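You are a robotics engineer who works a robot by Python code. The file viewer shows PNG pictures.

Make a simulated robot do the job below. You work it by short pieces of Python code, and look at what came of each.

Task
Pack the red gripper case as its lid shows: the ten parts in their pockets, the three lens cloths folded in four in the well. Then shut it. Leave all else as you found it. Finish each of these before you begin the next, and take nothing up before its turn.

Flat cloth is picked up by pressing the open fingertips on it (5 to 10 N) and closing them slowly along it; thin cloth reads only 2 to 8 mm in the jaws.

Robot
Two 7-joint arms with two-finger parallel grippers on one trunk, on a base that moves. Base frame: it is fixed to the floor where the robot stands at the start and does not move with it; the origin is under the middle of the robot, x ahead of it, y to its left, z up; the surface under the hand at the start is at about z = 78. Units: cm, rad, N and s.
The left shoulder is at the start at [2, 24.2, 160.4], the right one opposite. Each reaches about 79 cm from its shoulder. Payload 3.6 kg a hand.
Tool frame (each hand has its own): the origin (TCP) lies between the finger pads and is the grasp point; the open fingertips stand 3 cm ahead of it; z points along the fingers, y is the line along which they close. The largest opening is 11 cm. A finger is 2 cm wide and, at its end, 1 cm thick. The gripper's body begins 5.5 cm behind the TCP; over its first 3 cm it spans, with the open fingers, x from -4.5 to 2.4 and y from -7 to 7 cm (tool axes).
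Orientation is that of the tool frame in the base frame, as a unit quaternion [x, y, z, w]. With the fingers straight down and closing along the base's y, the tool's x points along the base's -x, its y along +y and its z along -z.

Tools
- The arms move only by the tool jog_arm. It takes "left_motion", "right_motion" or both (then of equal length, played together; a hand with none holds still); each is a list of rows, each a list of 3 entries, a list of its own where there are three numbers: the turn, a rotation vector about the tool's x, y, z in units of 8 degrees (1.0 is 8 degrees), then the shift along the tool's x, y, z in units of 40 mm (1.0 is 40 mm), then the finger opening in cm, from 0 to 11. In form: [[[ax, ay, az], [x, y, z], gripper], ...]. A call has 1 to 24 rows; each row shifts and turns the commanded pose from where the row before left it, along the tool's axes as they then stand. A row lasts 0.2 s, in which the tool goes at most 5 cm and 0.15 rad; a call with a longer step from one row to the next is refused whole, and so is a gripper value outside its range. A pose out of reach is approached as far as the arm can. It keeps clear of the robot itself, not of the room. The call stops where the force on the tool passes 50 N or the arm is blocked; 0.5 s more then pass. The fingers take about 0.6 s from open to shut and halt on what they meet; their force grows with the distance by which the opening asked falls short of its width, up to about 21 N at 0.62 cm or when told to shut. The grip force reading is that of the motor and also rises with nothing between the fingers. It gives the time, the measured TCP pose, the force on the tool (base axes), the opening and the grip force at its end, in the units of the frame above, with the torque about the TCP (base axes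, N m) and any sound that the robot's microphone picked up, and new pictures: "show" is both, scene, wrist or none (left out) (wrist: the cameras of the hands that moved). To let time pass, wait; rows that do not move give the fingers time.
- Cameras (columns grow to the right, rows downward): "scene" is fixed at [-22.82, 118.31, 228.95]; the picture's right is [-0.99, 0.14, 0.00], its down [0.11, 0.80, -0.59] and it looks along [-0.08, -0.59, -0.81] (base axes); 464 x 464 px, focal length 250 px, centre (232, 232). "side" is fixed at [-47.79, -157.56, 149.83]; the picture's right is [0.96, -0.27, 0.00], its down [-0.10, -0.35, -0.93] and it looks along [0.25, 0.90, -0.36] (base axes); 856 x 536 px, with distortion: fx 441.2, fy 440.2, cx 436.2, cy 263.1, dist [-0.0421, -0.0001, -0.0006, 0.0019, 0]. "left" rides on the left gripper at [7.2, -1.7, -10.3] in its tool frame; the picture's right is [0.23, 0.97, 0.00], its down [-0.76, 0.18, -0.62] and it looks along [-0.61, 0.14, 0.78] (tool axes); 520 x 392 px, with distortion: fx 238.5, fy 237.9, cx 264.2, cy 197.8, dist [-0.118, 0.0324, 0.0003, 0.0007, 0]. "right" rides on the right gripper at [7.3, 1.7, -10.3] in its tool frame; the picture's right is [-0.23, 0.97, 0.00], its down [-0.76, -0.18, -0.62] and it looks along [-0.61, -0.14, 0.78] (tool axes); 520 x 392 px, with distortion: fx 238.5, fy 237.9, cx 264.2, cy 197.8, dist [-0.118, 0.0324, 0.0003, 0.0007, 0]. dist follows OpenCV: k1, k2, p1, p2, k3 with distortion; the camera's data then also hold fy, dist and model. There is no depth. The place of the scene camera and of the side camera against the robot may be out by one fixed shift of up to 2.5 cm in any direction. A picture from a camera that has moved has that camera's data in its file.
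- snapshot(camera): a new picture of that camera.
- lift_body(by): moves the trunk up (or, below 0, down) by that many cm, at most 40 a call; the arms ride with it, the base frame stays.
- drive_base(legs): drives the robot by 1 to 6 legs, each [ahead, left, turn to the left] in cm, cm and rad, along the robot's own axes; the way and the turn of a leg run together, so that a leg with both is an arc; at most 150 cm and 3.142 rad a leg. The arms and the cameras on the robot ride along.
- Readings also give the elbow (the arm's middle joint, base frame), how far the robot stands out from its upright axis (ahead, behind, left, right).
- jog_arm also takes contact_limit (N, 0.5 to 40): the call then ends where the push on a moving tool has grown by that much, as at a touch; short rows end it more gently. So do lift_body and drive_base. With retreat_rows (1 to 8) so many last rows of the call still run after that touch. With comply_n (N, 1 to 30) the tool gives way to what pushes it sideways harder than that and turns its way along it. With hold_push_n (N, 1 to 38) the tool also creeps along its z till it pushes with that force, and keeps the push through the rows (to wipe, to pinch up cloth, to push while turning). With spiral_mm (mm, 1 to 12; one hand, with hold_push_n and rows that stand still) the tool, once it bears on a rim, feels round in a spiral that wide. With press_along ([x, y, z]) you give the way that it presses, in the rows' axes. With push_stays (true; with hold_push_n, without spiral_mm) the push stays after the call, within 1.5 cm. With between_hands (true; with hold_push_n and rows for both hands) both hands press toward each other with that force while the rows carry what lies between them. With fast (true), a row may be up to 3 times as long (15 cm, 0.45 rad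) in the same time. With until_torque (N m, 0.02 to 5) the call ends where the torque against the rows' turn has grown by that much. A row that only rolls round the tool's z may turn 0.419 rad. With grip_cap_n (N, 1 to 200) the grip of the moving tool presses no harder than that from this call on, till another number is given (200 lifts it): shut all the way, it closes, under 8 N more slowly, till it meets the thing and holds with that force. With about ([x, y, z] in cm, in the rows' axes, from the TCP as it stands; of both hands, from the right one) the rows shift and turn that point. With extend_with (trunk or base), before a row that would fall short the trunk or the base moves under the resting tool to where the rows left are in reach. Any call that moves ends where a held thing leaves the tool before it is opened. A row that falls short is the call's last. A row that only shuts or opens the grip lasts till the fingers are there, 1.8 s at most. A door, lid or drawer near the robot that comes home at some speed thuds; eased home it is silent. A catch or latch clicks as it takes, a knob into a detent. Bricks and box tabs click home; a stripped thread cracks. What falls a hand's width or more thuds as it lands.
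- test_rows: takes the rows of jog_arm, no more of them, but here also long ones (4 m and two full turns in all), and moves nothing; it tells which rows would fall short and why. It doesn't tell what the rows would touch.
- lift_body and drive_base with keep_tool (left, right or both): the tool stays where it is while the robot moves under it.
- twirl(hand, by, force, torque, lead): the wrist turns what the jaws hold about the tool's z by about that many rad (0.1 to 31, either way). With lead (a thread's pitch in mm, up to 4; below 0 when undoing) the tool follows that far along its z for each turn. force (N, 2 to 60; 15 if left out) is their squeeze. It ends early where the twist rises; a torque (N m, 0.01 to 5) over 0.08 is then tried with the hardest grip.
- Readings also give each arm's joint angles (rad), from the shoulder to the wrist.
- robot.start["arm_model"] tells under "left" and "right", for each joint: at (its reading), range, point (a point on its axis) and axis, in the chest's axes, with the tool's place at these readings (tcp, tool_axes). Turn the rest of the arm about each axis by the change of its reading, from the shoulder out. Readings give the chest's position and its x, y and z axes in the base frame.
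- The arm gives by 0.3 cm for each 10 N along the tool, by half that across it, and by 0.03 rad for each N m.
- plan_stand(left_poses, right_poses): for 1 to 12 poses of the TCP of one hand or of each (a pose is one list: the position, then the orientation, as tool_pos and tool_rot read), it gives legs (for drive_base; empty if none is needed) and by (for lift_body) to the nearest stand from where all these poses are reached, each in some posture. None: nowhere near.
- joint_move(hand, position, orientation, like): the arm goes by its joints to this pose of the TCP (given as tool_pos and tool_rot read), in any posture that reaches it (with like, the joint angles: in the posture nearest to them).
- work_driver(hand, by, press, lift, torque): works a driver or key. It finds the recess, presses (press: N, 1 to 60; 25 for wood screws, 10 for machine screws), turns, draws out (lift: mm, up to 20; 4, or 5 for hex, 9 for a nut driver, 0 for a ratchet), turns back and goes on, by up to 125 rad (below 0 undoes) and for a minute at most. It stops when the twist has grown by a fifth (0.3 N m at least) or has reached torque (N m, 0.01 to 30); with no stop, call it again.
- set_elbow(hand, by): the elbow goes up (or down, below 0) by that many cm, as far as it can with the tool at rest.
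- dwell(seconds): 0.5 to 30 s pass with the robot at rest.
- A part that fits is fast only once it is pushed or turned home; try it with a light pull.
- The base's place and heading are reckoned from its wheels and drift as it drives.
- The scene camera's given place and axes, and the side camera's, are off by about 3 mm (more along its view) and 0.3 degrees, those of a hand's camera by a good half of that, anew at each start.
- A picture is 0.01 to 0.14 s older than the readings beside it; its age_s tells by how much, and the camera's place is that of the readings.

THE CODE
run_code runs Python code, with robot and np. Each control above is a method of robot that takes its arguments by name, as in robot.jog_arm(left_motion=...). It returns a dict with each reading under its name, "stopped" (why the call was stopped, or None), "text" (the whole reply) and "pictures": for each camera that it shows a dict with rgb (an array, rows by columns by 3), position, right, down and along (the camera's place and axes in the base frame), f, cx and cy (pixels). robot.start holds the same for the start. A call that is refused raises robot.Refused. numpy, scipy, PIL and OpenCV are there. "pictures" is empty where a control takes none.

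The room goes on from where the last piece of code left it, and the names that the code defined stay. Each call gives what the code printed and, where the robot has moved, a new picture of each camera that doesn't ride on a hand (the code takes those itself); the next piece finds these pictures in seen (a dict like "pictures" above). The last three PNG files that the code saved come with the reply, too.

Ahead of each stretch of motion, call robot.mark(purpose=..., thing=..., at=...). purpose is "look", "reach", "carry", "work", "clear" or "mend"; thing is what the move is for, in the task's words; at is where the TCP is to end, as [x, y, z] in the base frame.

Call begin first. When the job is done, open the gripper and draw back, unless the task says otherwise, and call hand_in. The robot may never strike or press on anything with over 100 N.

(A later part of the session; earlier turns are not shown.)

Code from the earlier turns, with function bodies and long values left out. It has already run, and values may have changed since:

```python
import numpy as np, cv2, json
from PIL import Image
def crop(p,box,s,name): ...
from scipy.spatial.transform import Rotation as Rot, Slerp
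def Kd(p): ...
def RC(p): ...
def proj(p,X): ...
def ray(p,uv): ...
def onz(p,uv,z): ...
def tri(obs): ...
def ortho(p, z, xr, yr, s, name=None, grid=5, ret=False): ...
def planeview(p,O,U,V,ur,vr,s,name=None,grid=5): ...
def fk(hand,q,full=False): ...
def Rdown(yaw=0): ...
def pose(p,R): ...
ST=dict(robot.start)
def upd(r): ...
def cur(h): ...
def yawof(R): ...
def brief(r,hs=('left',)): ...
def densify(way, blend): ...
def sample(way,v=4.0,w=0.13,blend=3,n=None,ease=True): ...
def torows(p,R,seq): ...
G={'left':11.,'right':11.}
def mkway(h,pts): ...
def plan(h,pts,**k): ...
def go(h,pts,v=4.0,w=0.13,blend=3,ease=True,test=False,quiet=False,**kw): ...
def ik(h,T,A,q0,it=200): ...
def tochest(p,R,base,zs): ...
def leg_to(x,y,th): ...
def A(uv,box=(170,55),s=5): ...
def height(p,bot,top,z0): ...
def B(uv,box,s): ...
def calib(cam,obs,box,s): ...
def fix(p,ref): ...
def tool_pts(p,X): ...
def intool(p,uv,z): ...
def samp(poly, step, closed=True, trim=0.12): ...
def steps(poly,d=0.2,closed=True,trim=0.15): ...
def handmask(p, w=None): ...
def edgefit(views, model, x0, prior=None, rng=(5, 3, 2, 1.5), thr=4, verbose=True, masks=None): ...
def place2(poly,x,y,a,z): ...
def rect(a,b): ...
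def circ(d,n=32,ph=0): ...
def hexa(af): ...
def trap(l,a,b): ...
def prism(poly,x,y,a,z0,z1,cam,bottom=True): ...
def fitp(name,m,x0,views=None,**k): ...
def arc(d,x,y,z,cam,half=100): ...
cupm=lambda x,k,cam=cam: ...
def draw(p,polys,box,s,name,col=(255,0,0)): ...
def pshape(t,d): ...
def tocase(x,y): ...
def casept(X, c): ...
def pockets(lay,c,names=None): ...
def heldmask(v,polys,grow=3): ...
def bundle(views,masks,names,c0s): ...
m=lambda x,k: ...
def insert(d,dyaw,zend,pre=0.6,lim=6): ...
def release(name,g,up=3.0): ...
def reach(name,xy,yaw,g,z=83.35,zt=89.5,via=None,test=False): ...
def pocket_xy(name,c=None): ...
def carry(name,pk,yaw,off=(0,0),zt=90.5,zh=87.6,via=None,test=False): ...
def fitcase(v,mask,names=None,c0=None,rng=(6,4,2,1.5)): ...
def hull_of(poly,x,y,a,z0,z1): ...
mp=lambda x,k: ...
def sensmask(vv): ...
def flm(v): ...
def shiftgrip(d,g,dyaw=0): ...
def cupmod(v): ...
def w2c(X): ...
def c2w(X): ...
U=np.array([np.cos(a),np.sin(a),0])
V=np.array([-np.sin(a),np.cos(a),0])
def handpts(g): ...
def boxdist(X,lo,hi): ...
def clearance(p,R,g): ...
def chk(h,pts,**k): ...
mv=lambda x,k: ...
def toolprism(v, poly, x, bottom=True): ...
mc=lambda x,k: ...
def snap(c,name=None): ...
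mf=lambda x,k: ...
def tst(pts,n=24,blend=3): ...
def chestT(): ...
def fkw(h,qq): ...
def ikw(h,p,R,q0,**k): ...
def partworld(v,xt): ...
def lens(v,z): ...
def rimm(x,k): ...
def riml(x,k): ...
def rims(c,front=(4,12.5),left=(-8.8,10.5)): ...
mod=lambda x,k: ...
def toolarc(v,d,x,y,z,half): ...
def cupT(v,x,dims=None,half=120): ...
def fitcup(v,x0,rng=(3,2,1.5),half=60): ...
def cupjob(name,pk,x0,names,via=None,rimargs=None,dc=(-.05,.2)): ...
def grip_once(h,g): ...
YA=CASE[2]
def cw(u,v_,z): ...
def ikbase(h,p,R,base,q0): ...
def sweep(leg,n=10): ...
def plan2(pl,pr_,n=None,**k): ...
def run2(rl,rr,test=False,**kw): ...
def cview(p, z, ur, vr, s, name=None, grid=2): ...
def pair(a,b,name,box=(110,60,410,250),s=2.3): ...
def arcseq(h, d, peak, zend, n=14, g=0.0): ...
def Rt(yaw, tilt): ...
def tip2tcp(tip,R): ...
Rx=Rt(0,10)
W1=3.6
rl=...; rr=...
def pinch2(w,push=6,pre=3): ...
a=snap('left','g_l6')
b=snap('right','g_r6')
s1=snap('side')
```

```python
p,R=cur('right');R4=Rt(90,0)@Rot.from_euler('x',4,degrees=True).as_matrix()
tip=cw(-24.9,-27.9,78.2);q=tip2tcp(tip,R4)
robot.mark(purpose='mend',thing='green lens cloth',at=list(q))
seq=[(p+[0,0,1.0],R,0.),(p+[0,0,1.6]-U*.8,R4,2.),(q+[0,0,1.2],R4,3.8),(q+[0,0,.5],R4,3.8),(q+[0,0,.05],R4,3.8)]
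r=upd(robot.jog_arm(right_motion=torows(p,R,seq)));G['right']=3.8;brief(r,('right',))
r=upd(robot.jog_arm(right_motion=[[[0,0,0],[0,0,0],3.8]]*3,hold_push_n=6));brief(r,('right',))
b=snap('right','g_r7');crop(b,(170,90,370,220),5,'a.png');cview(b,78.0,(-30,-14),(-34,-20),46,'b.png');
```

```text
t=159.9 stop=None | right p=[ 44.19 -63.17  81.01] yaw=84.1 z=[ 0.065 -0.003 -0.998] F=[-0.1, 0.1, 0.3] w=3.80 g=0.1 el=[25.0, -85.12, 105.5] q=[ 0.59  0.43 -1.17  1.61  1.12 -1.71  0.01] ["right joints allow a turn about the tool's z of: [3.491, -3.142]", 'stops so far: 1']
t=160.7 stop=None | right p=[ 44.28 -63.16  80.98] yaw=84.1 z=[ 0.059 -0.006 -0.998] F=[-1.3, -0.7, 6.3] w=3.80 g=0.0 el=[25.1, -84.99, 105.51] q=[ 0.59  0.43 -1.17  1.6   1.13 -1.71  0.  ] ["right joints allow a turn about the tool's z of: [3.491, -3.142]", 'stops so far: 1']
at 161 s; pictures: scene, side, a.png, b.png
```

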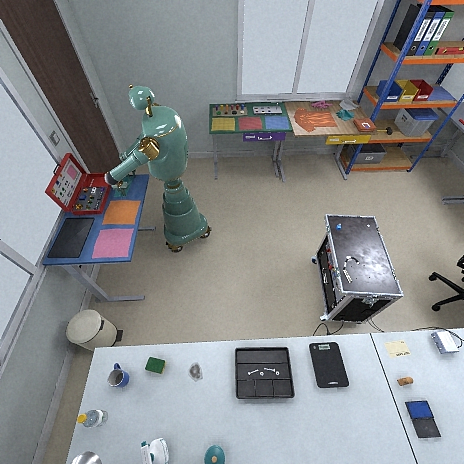

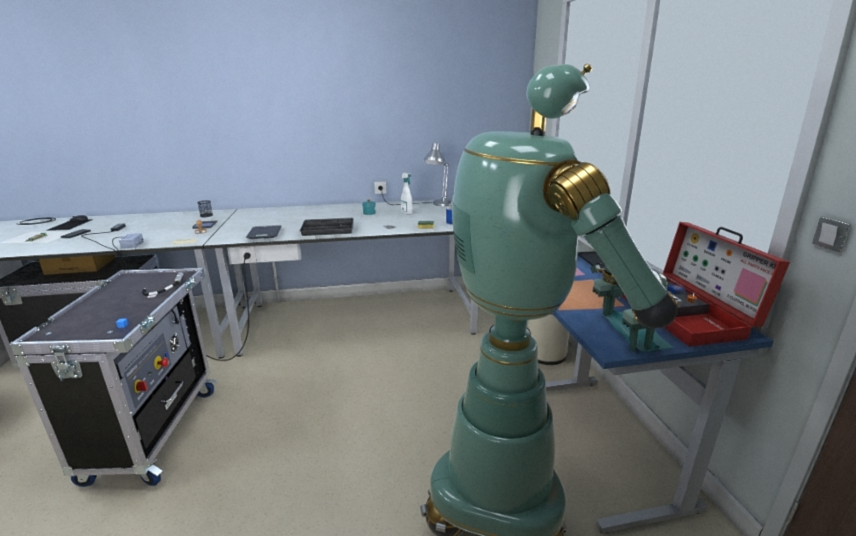

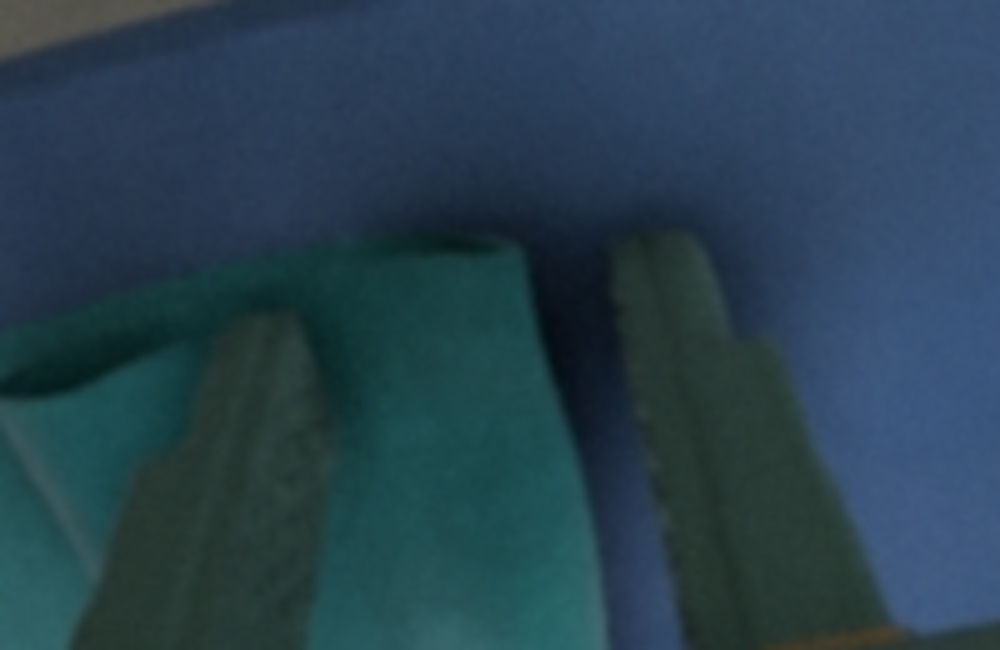

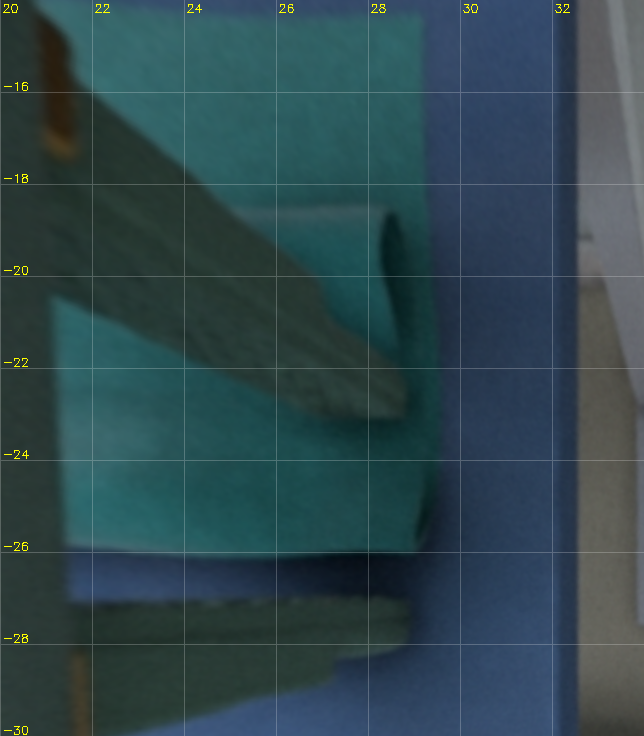

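```python
p,R=cur('right')
gs=[3.8,3.15,2.5,1.85,1.2,0,0];ds=[.33,.66,.99,1.32,1.65,1.75,1.75]
rows=torows(p,R,[(p+U*d_,R,g) for d_,g in zip(ds,gs)])
r=upd(robot.jog_arm(right_motion=rows,hold_push_n=5));G['right']=0;brief(r,('left','right'))
b=snap('right','g_r8');crop(b,(170,90,370,220),5,'a.png')
```

```text
t=162.3 stop=None | left p=[ 48.45 -41.43  81.37] yaw=-95.6 z=[ 0.011 -0.006 -1.   ] F=[1.3, 0.1, 5.6] w=0.23 g=7.4 el=[41.19, -18.28, 116.4] q=[ 1.18  0.38 -1.95  1.47  1.46 -1.19  0.05]| right p=[ 45.94 -63.28  80.98] yaw=84.3 z=[ 0.061 -0.002 -0.998] F=[-2.3, 0.8, 4.8] w=0.30 g=2.6 el=[25.9, -84.41, 105.8] q=[ 0.62  0.41 -1.16  1.54  1.14 -1.69 -0.04] ["right joints allow a turn about the tool's z of: [3.491, -3.142]", 'stops so far: 1']
at 162 s; pictures: scene, side, a.png
```

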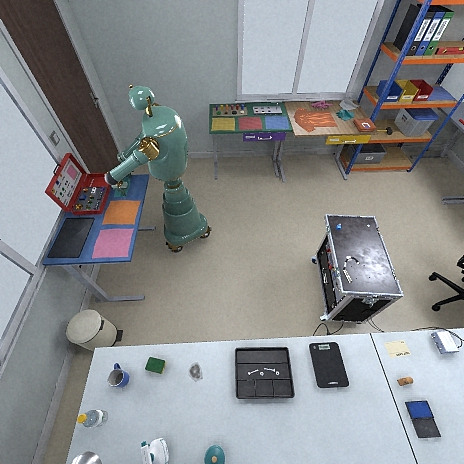

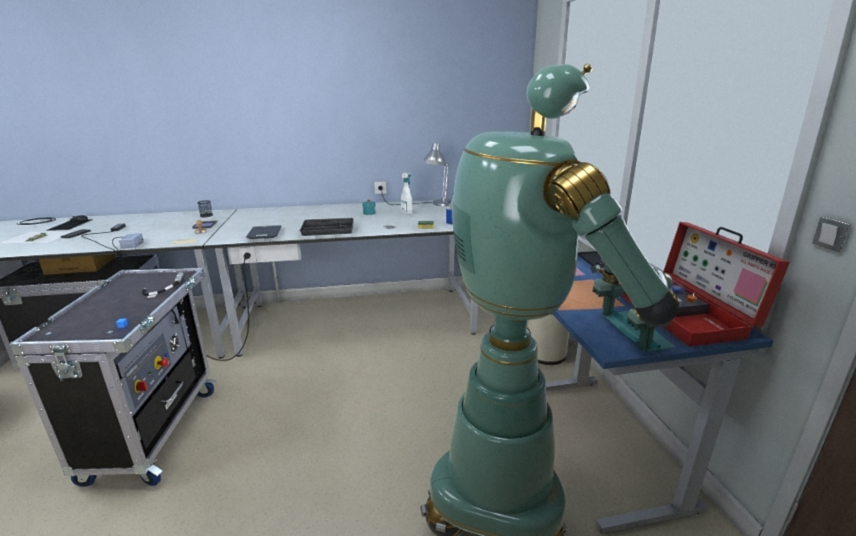

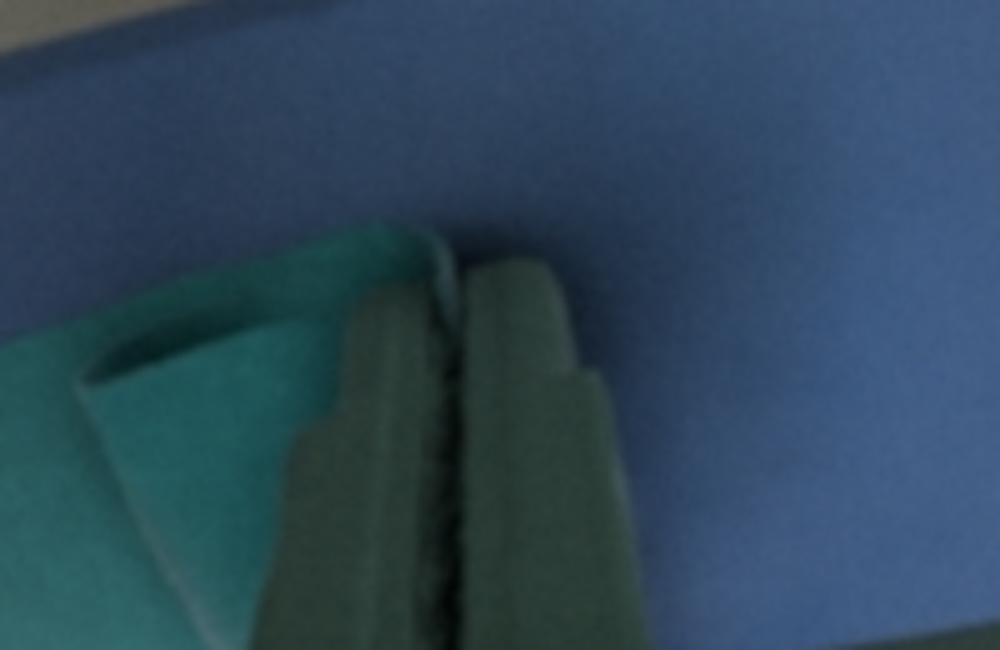

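```python
pl,Rl=cur('left');pr_,Rr_=cur('right')
rl,rr=plan2([(pl+U*1.0+[0,0,9.3],)],[(pr_+U*1.2+[0,0,9.3],Rt(90,0))],v=1.6)
still=[[[0,0,0],[0,0,0],0.]]
robot.mark(purpose='mend',thing='green lens cloth',at=list(pl+U+[0,0,9.3]))
r=run2(still+rl,still+rr)
a=snap('left','g_l9');b=snap('right','g_r9');pair(a,b,'a.png',(170,70,370,220),3.4)
s1=snap('side');crop(s1,(590,270,700,370),9,'c.png')
```

```text
t=164.7 stop=None | left p=[ 49.49 -41.51  90.44] yaw=-95.7 z=[ 0.007 -0.005 -1.   ] F=[-0.1, -0.4, 0.1] w=0.23 g=7.4 el=[42.82, -16.11, 121.9] q=[ 1.37  0.45 -1.92  1.69  1.63 -1.36  0.14]| right p=[ 47.17 -63.43  90.14] yaw=84.2 z=[ 0.001  0.001 -1.   ] F=[0.3, -0.1, 0.0] w=0.19 g=21.0 el=[28.99, -86.09, 109.0] q=[ 0.77  0.45 -1.12  1.71  1.49 -2.02  0.17] ["left joints allow a turn about the tool's z of: [3.142, -2.793]", "right joints allow a turn about the tool's z of: [2.793, -3.142]", 'stops so far: 1']
at 165 s; pictures: scene, side, a.png, c.png
```

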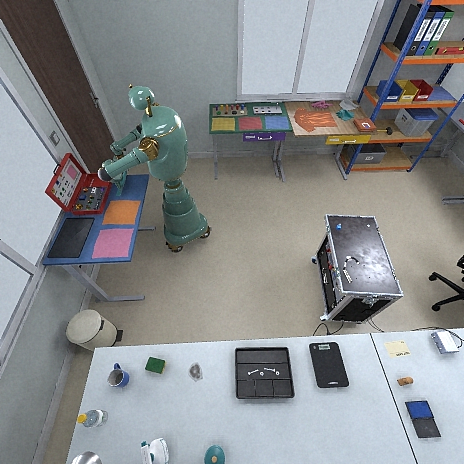

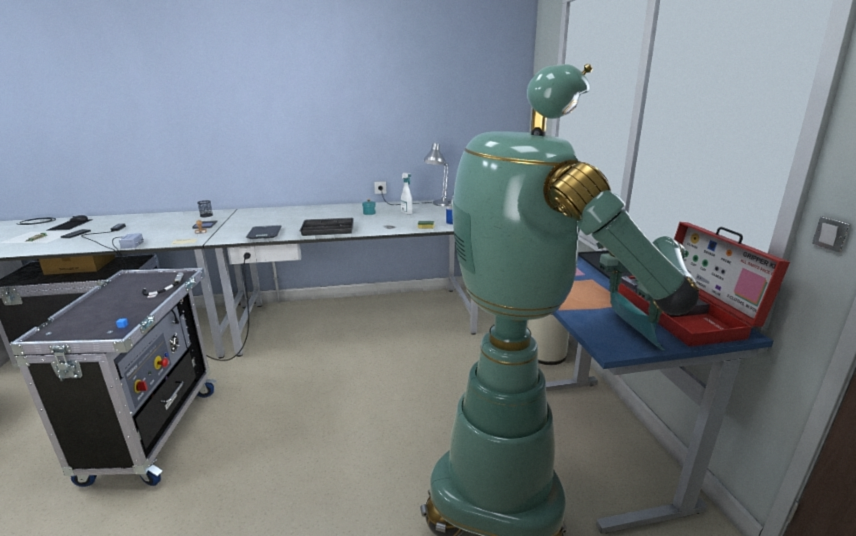

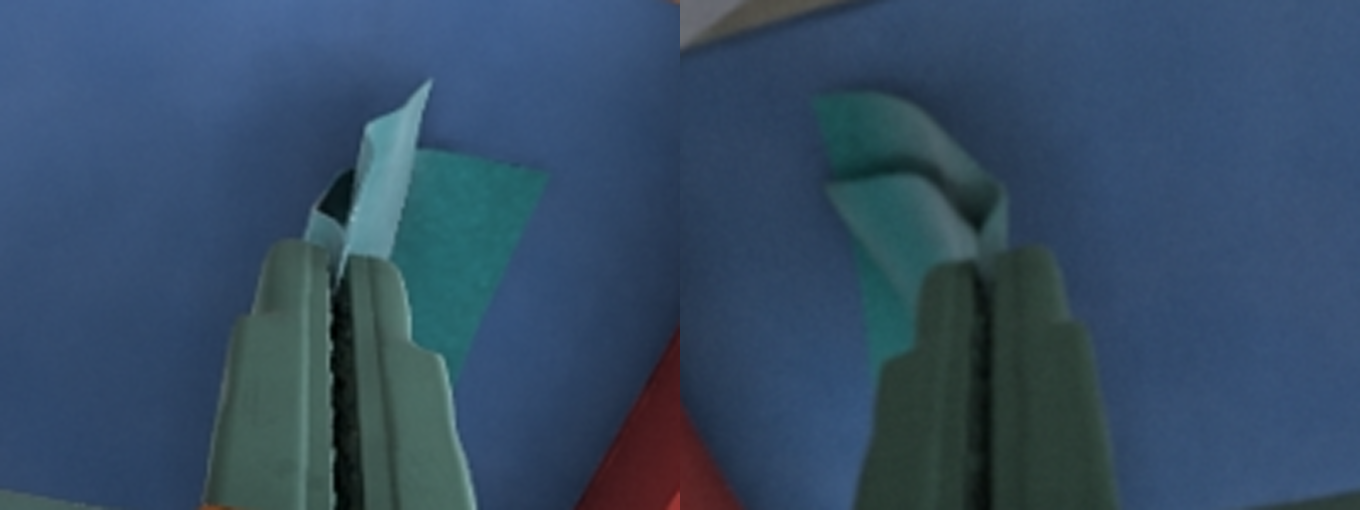

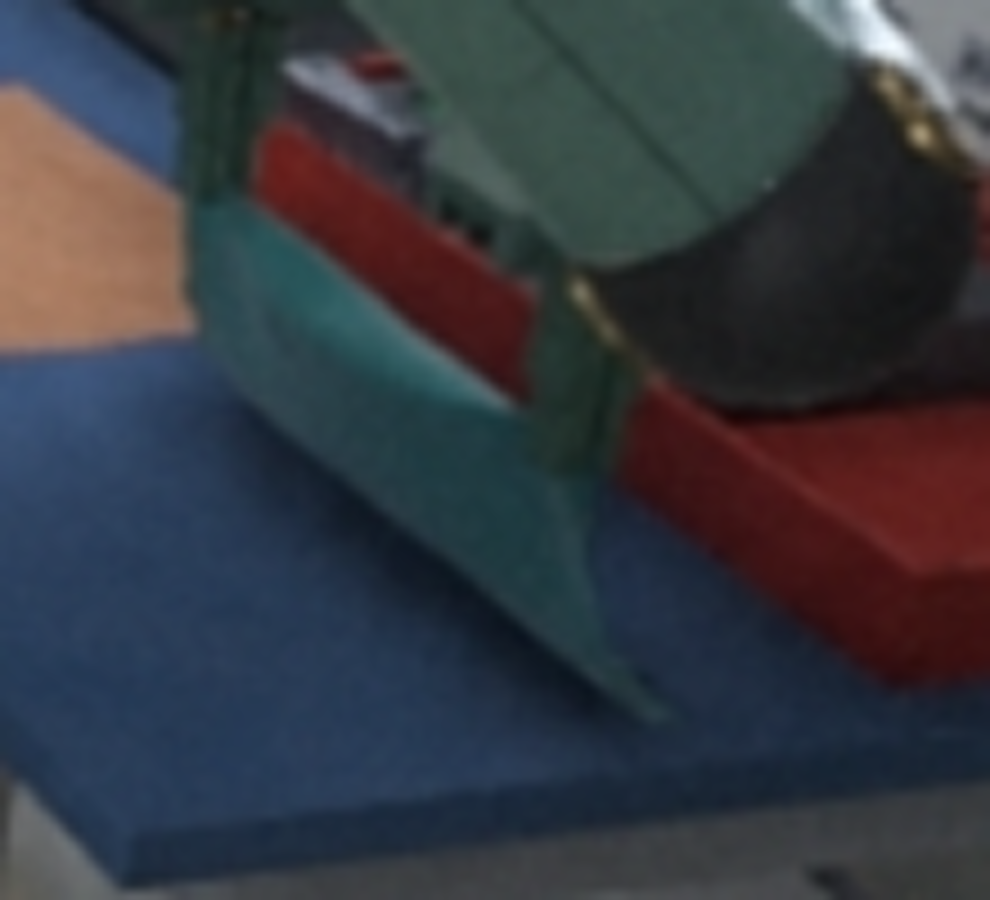

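```python
import inspect
print(G)
for h in ['left','right']:
    p,R=cur(h); print(h,p,w2c(p)); print(np.round(R,3))
```

```text
{'left': 0.0, 'right': 0.0}
left [ 49.49 -41.51  90.44] [-22.11147012  -5.91623098  90.44      ]
[[ 0.099  0.995  0.007]
 [ 0.995 -0.099 -0.005]
 [-0.004  0.007 -1.   ]]
right [ 47.17 -63.43  90.14] [-22.30061554 -27.95785125  90.14      ]
[[-0.102 -0.995  0.001]
 [-0.995  0.102  0.001]
 [-0.001 -0.001 -1.   ]]
at 165 s; pictures: none, as the robot has not moved
```

```python
from PIL import Image
pl=snap('left','gL_hang');pr=snap('right','gR_hang');ps=snap('side','side_hang');pc=snap('scene','scene_hang')
im=np.concatenate([pl['rgb'],pr['rgb']],1);Image.fromarray(im).resize((2080,784),Image.LANCZOS).save('a.png')
Image.fromarray(ps['rgb']).resize((1712,1072),Image.LANCZOS).save('b.png')
Image.fromarray(pc['rgb']).resize((1392,1392),Image.LANCZOS).save('c.png')
```

```text
at 165 s; pictures: b.png, c.png
```

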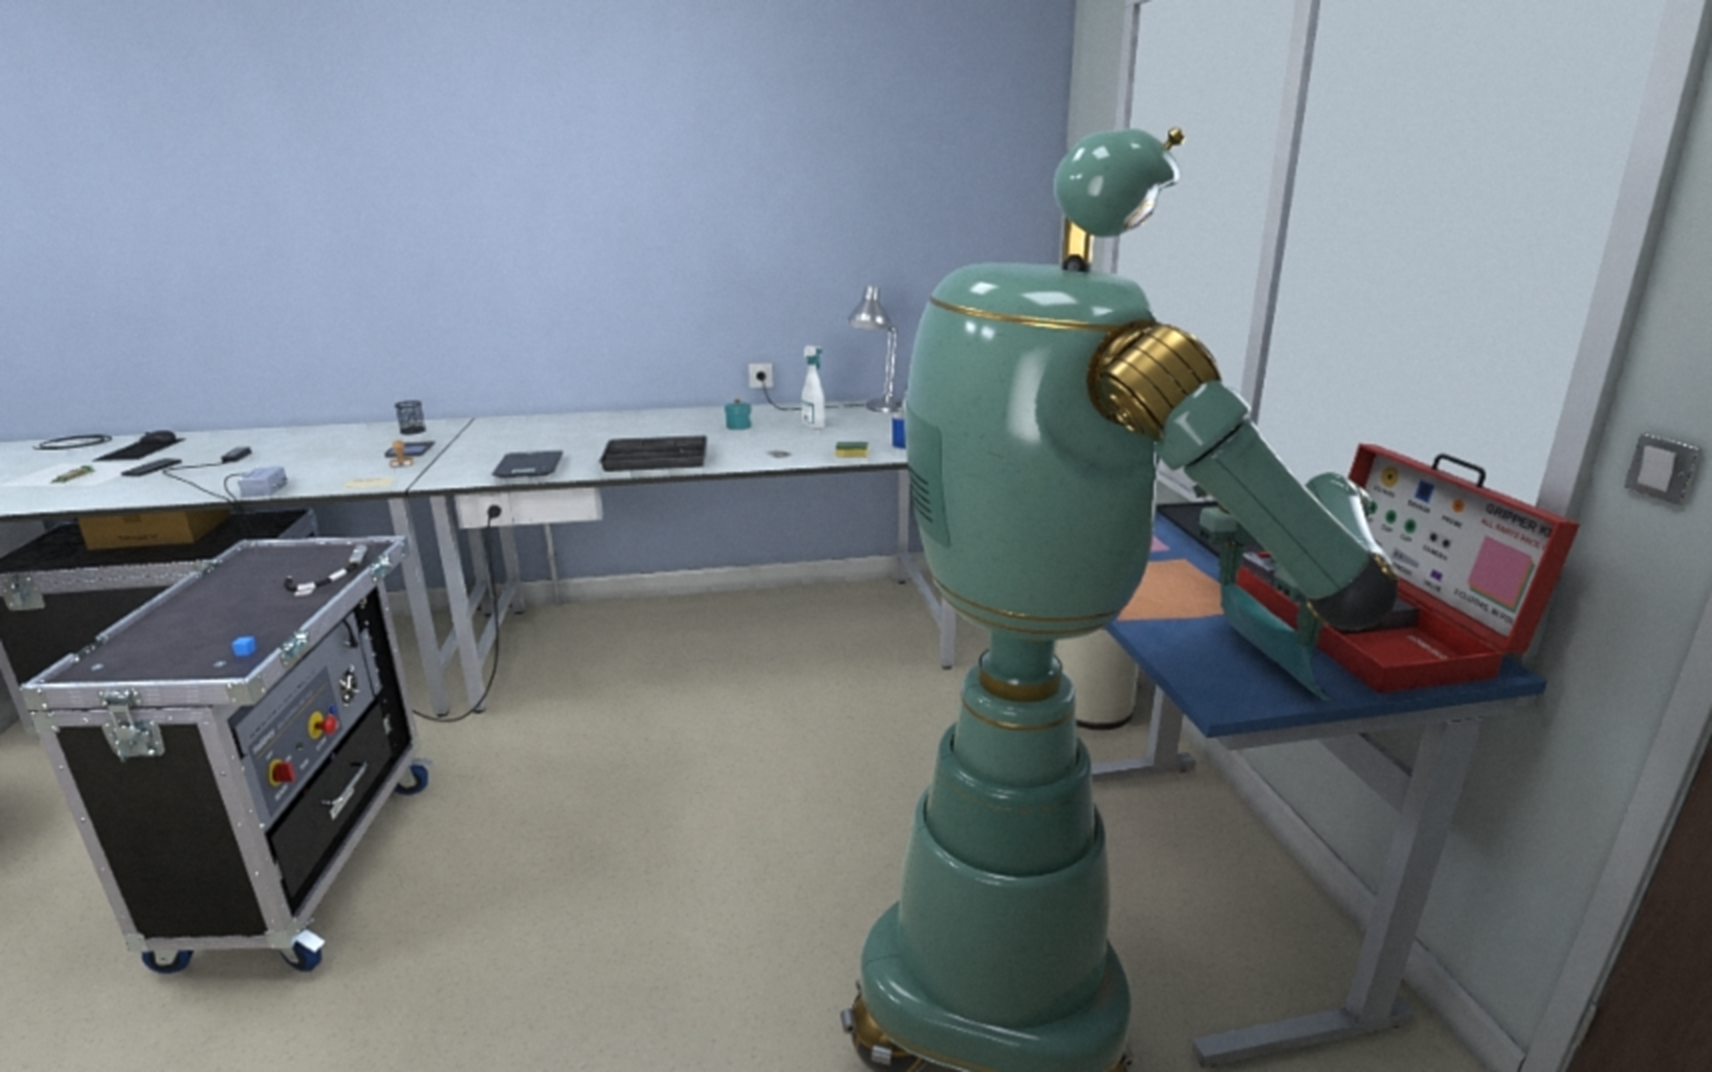

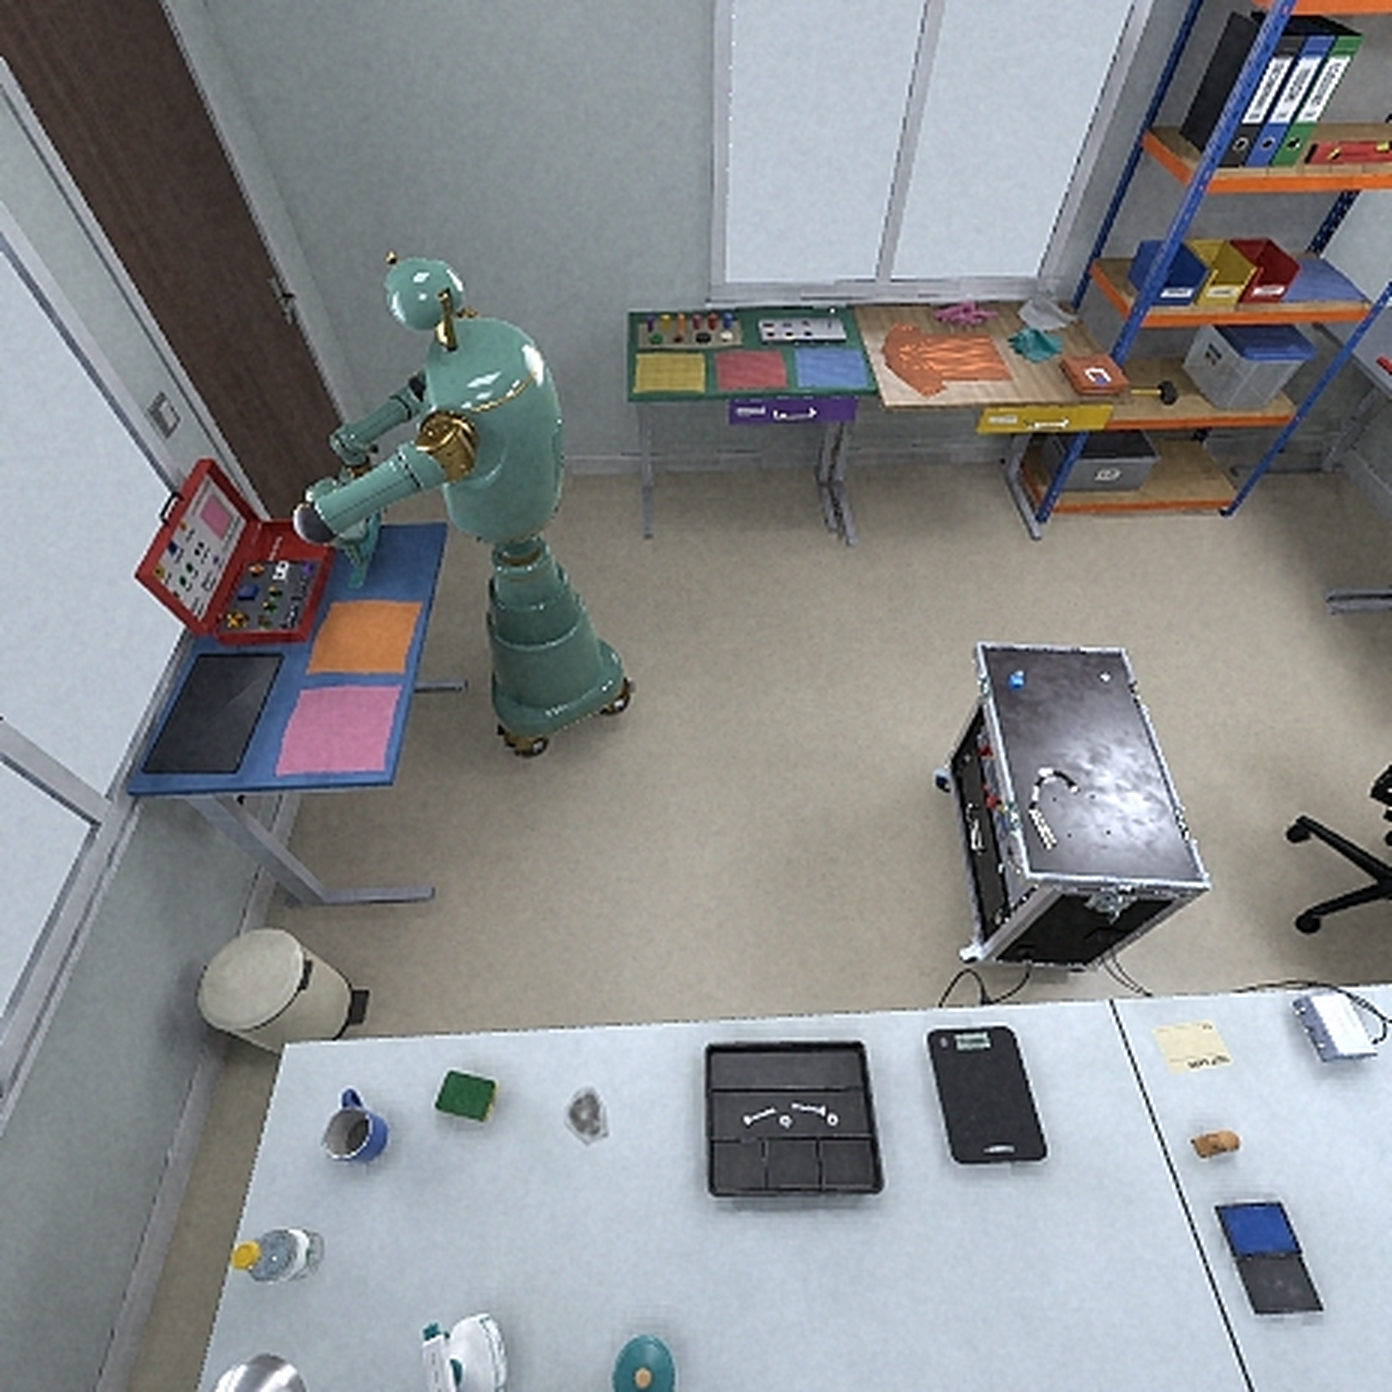

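```python
im=np.concatenate([pl['rgb'],pr['rgb']],1);Image.fromarray(im).resize((1560,588),Image.LANCZOS).save('a.png')
crop(ps,(570,260,710,370),8,'b.png')
```

```text
at 165 s; pictures: a.png, b.png
```

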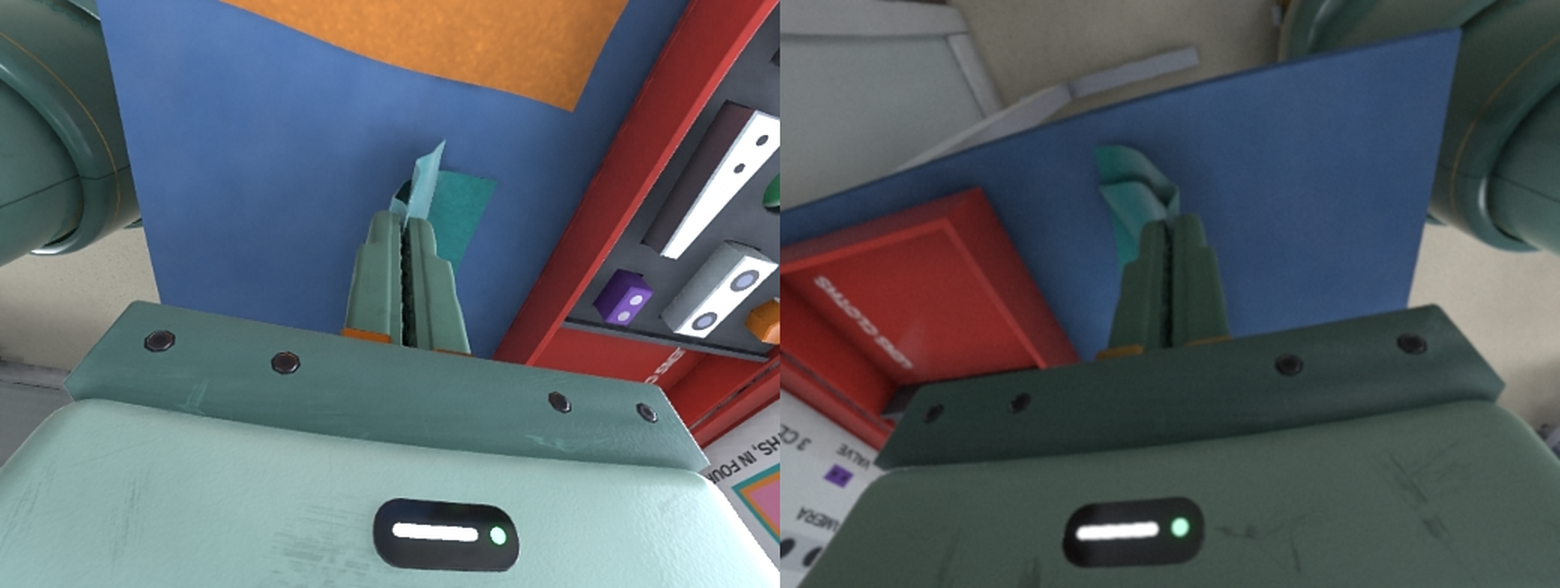

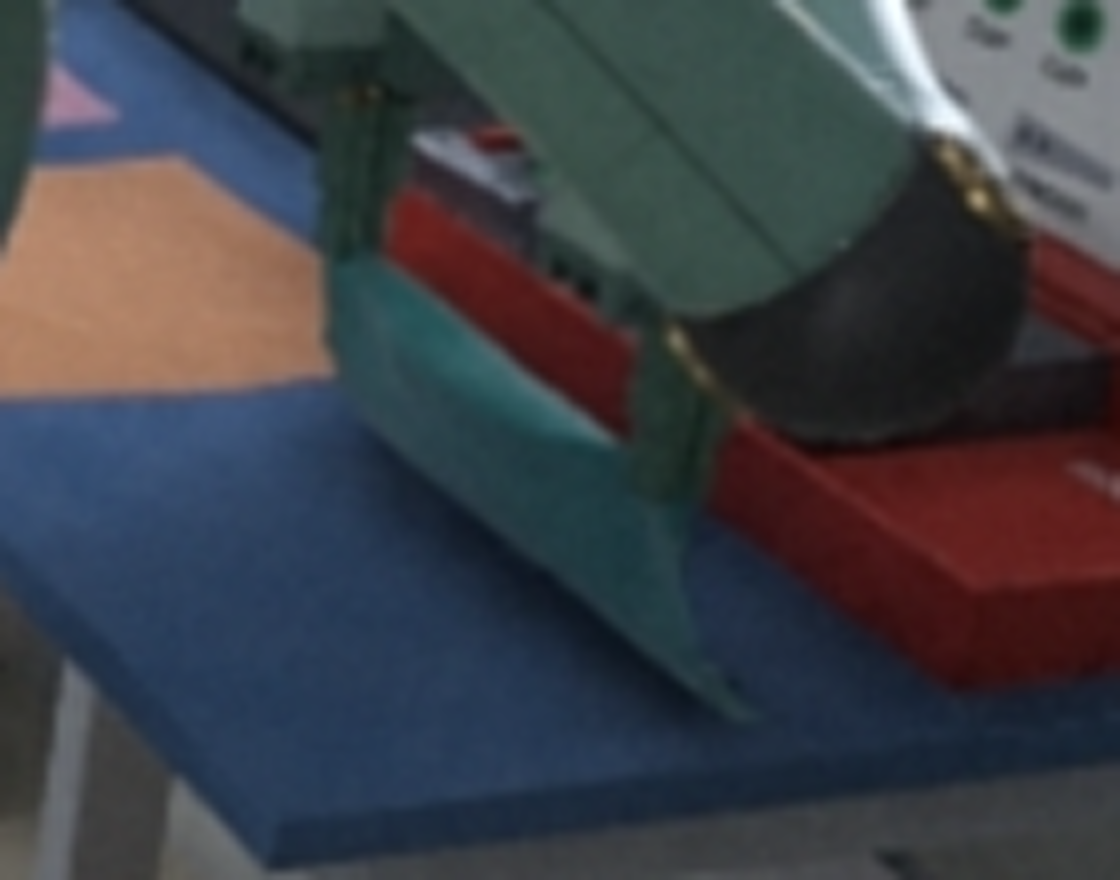

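```python
crop(pl,(230,70,370,190),8,'a.png');crop(pr,(180,70,320,190),8,'b.png')
print(w2c(onz(pl,np.array([497,180])/1.5,78.3)),w2c(onz(pl,np.array([445,172])/1.5,78.3)))
print(w2c(onz(pr,np.array([1094-780,146])/1.5,78.3)))
for z in (78.3,80,82,84): print(z,w2c(onz(pl,np.array([445,140])/1.5,z)),w2c(onz(pr,np.array([1098-780,184])/1.5,z)))
```

```text
[[-15.56652103  -5.15887301  78.3       ]] [[-19.02825147  -5.46251784  78.3       ]]
[[-17.90205328 -30.37106939  78.3       ]]
78.3 [[-19.62862975  -3.54098969  78.3       ]] [[-17.30206857 -28.03903493  78.3       ]]
80 [[-19.95694343  -3.1630578   80.        ]] [[-17.82828192 -28.58006343  80.        ]]
82 [[-20.34319483  -2.71843206  82.        ]] [[-18.44735645 -29.21656756  82.        ]]
84 [[-20.72944623  -2.27380631  84.        ]] [[-19.06643098 -29.85307169  84.        ]]
at 165 s; pictures: a.png, b.png
```

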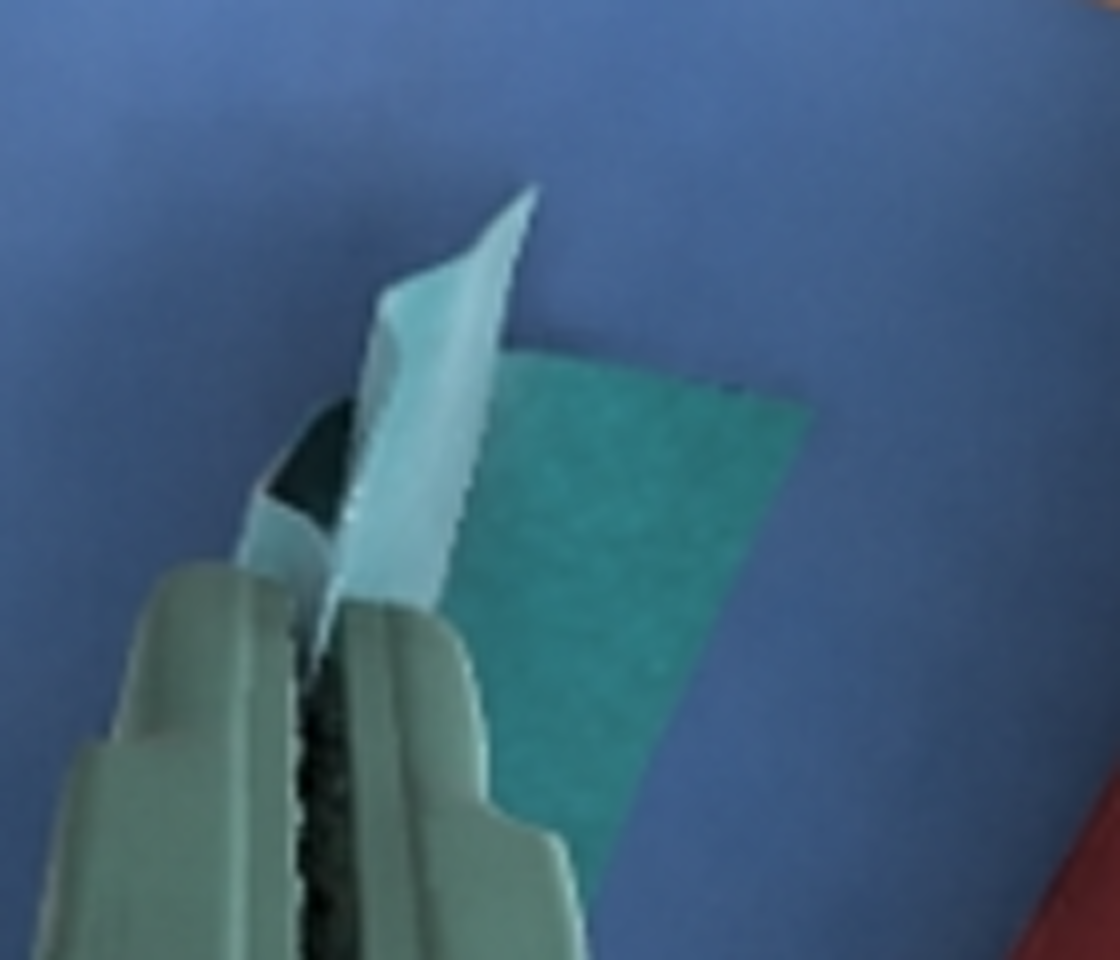

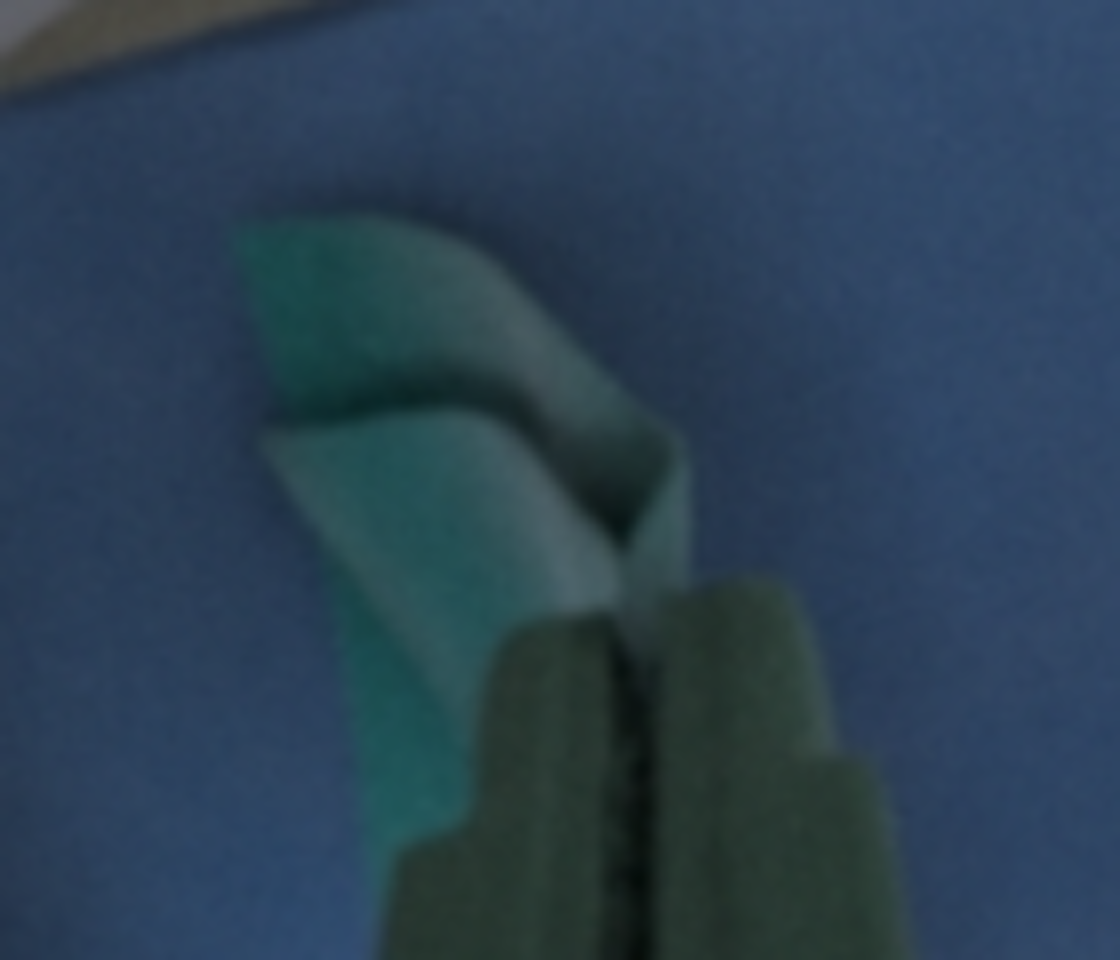

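```python
ZL,ZR=81.28,80.92
RL=Rt(-95,0);RR=Rt(85,0)
pl_=[(cw(-17.6,-6.15,ZL+9.0),RL,0),(cw(-18.8,-6.2,ZL+6.6),RL,0),(cw(-21.2,-6.2,ZL+4),RL,0)]
pr_=[(cw(-22.4,-27.85,ZR+9.1),RR,0),(cw(-24.4,-27.8,ZR+6.7),RR,0),(cw(-26.7,-27.8,ZR+4),RR,0)]
def seq2(pl_,pr_,n,blend=1.5,ease=True):
    # both hands pass their i-th way points together
    wl,wr=mkway('left',pl_),mkway('right',pr_)
    from scipy.spatial.transform import Slerp
    L=np.array([max(np.linalg.norm(a[0]-b[0]),np.linalg.norm(c[0]-d[0]),30*Rot.from_matrix(a[1].T@b[1]).magnitude(),30*Rot.from_matrix(c[1].T@d[1]).magnitude(),1e-3) for a,b,c,d in zip(wl[:-1],wl[1:],wr[:-1],wr[1:])])
    S=np.r_[0,np.cumsum(L)]
    x=np.ones(n)
    if ease and n>=3: x[0]=.55;x[-1]=.45
    if ease and n>=7: x[0]=.4;x[1]=.8;x[-2]=.7;x[-1]=.3
    s=np.cumsum(x)/x.sum()*S[-1];s[-1]=S[-1]
    out=[]
    for w in (wl,wr):
        P=np.array([q[0] for q in w]);sl=Slerp(S,Rot.from_matrix([q[1] for q in w]));gs=[q[2] for q in w];seq=[]
        for t in s:
            b=min(blend,t,S[-1]-t);tt=np.clip(np.linspace(t-b,t+b,11),0,S[-1])
            seq.append((np.array([np.interp(tt,S,P[:,k]).mean() for k in range(3)]),sl(tt).mean().as_matrix(),float(np.interp(t,S,gs))))
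        out.append(torows(w[0][0],w[0][1],seq))
    return out
rl,rr=seq2(pl_,pr_,10,blend=1.0)
if run2(rl,rr,test=True):
    robot.mark(purpose='work',thing='green lens cloth: lay the first fold down',at=list(cw(-25,-6.2,ZL+.4)))
    run2(rl,rr)
    pl=snap('left','gL_lay1');pr=snap('right','gR_lay1');ps=snap('side')
    pair(pl,pr,'a.png',(130,40,430,250),2.6)
    crop(ps,(570,260,710,370),8,'b.png')
```

```text
10 every row is in reach
t=167.1 stop=None | left p=[ 50.27 -41.83  85.22] yaw=-100.3 z=[ 0.003 -0.003 -1.   ] F=[-0.2, -0.2, -0.3] w=0.23 g=7.2 el=[41.99, -17.9, 118.42] q=[ 1.25  0.39 -1.91  1.51  1.56 -1.28 -0.04]| right p=[ 42.81 -62.92  84.9 ] yaw=79.8 z=[ 0.003 -0.    -1.   ] F=[0.0, 0.2, 0.0] w=0.19 g=20.4 el=[25.69, -86.19, 106.61] q=[ 0.63  0.47 -1.17  1.74  1.3  -1.89  0.22] ["left joints allow a turn about the tool's z of: [2.967, -2.967]", "right joints allow a turn about the tool's z of: [3.142, -3.316]", 'stops so far: 1']
at 167 s; pictures: scene, side, a.png, b.png
```

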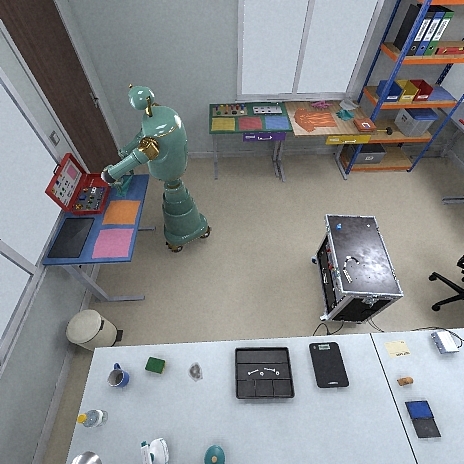

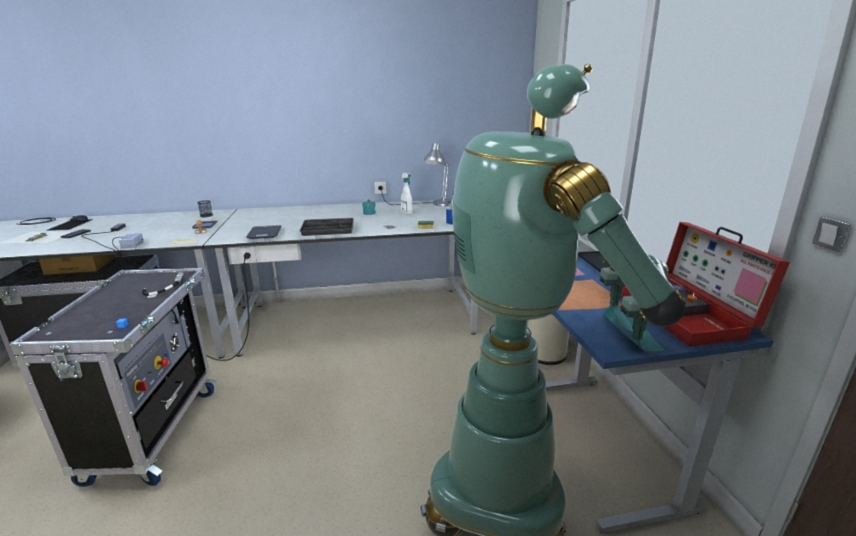

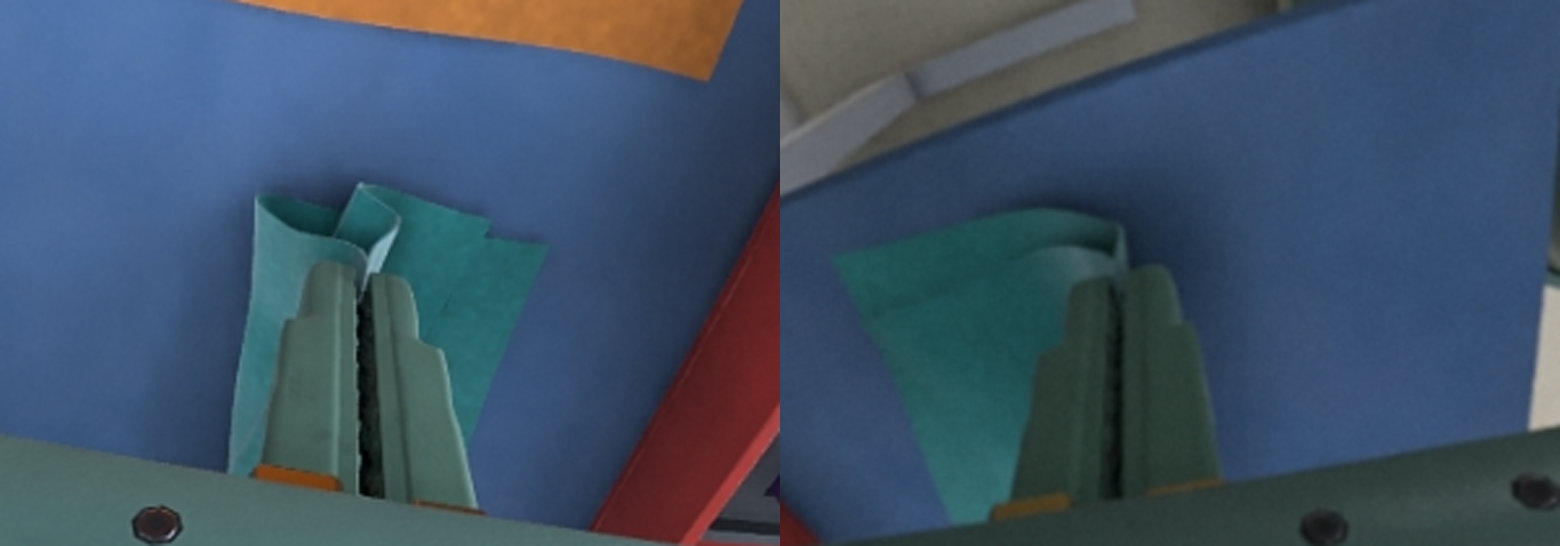

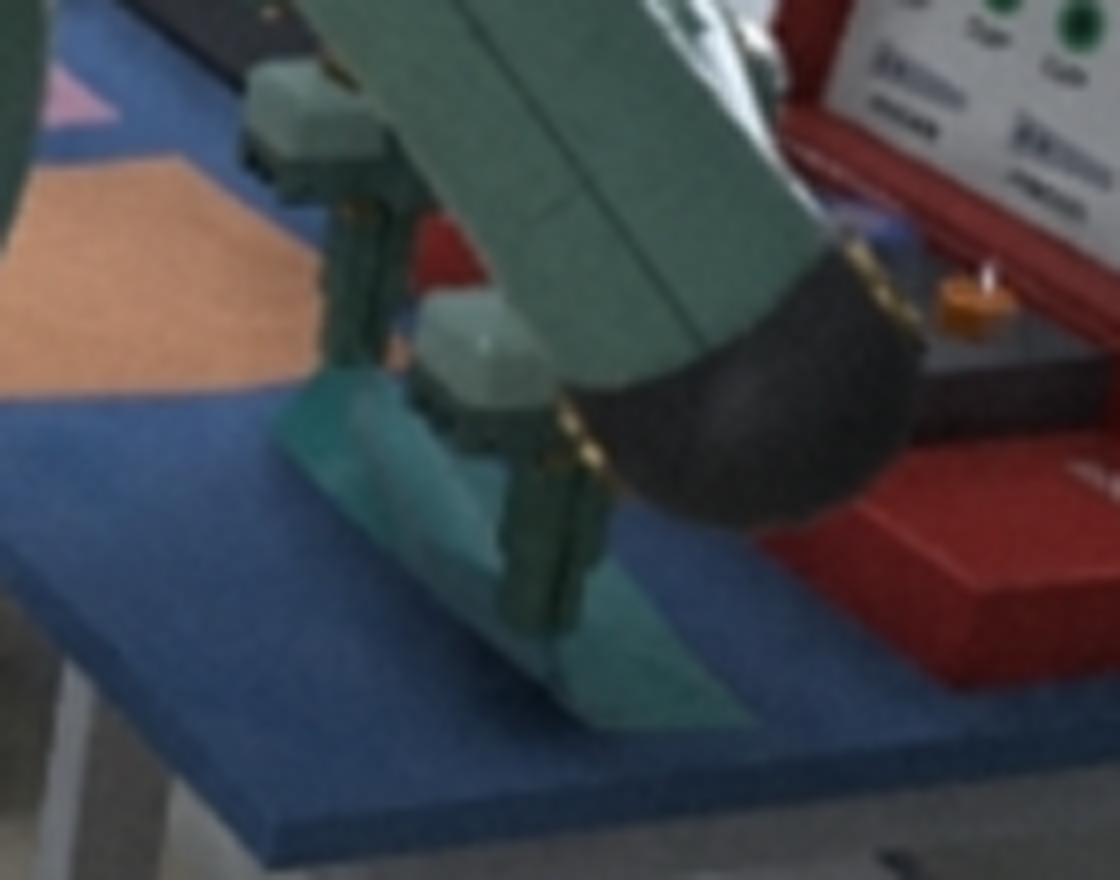

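```python
a=cview(pl,78.4,(-30,-12),(-14,0),45,None,1);b=cview(pr,78.4,(-30,-12),(-33,-19),45,None,1)
Image.fromarray(np.concatenate([a,b],1)).save('a.png')
crop(pl,(210,90,360,210),8,'b.png')
```

```text
at 167 s; pictures: a.png, b.png
```

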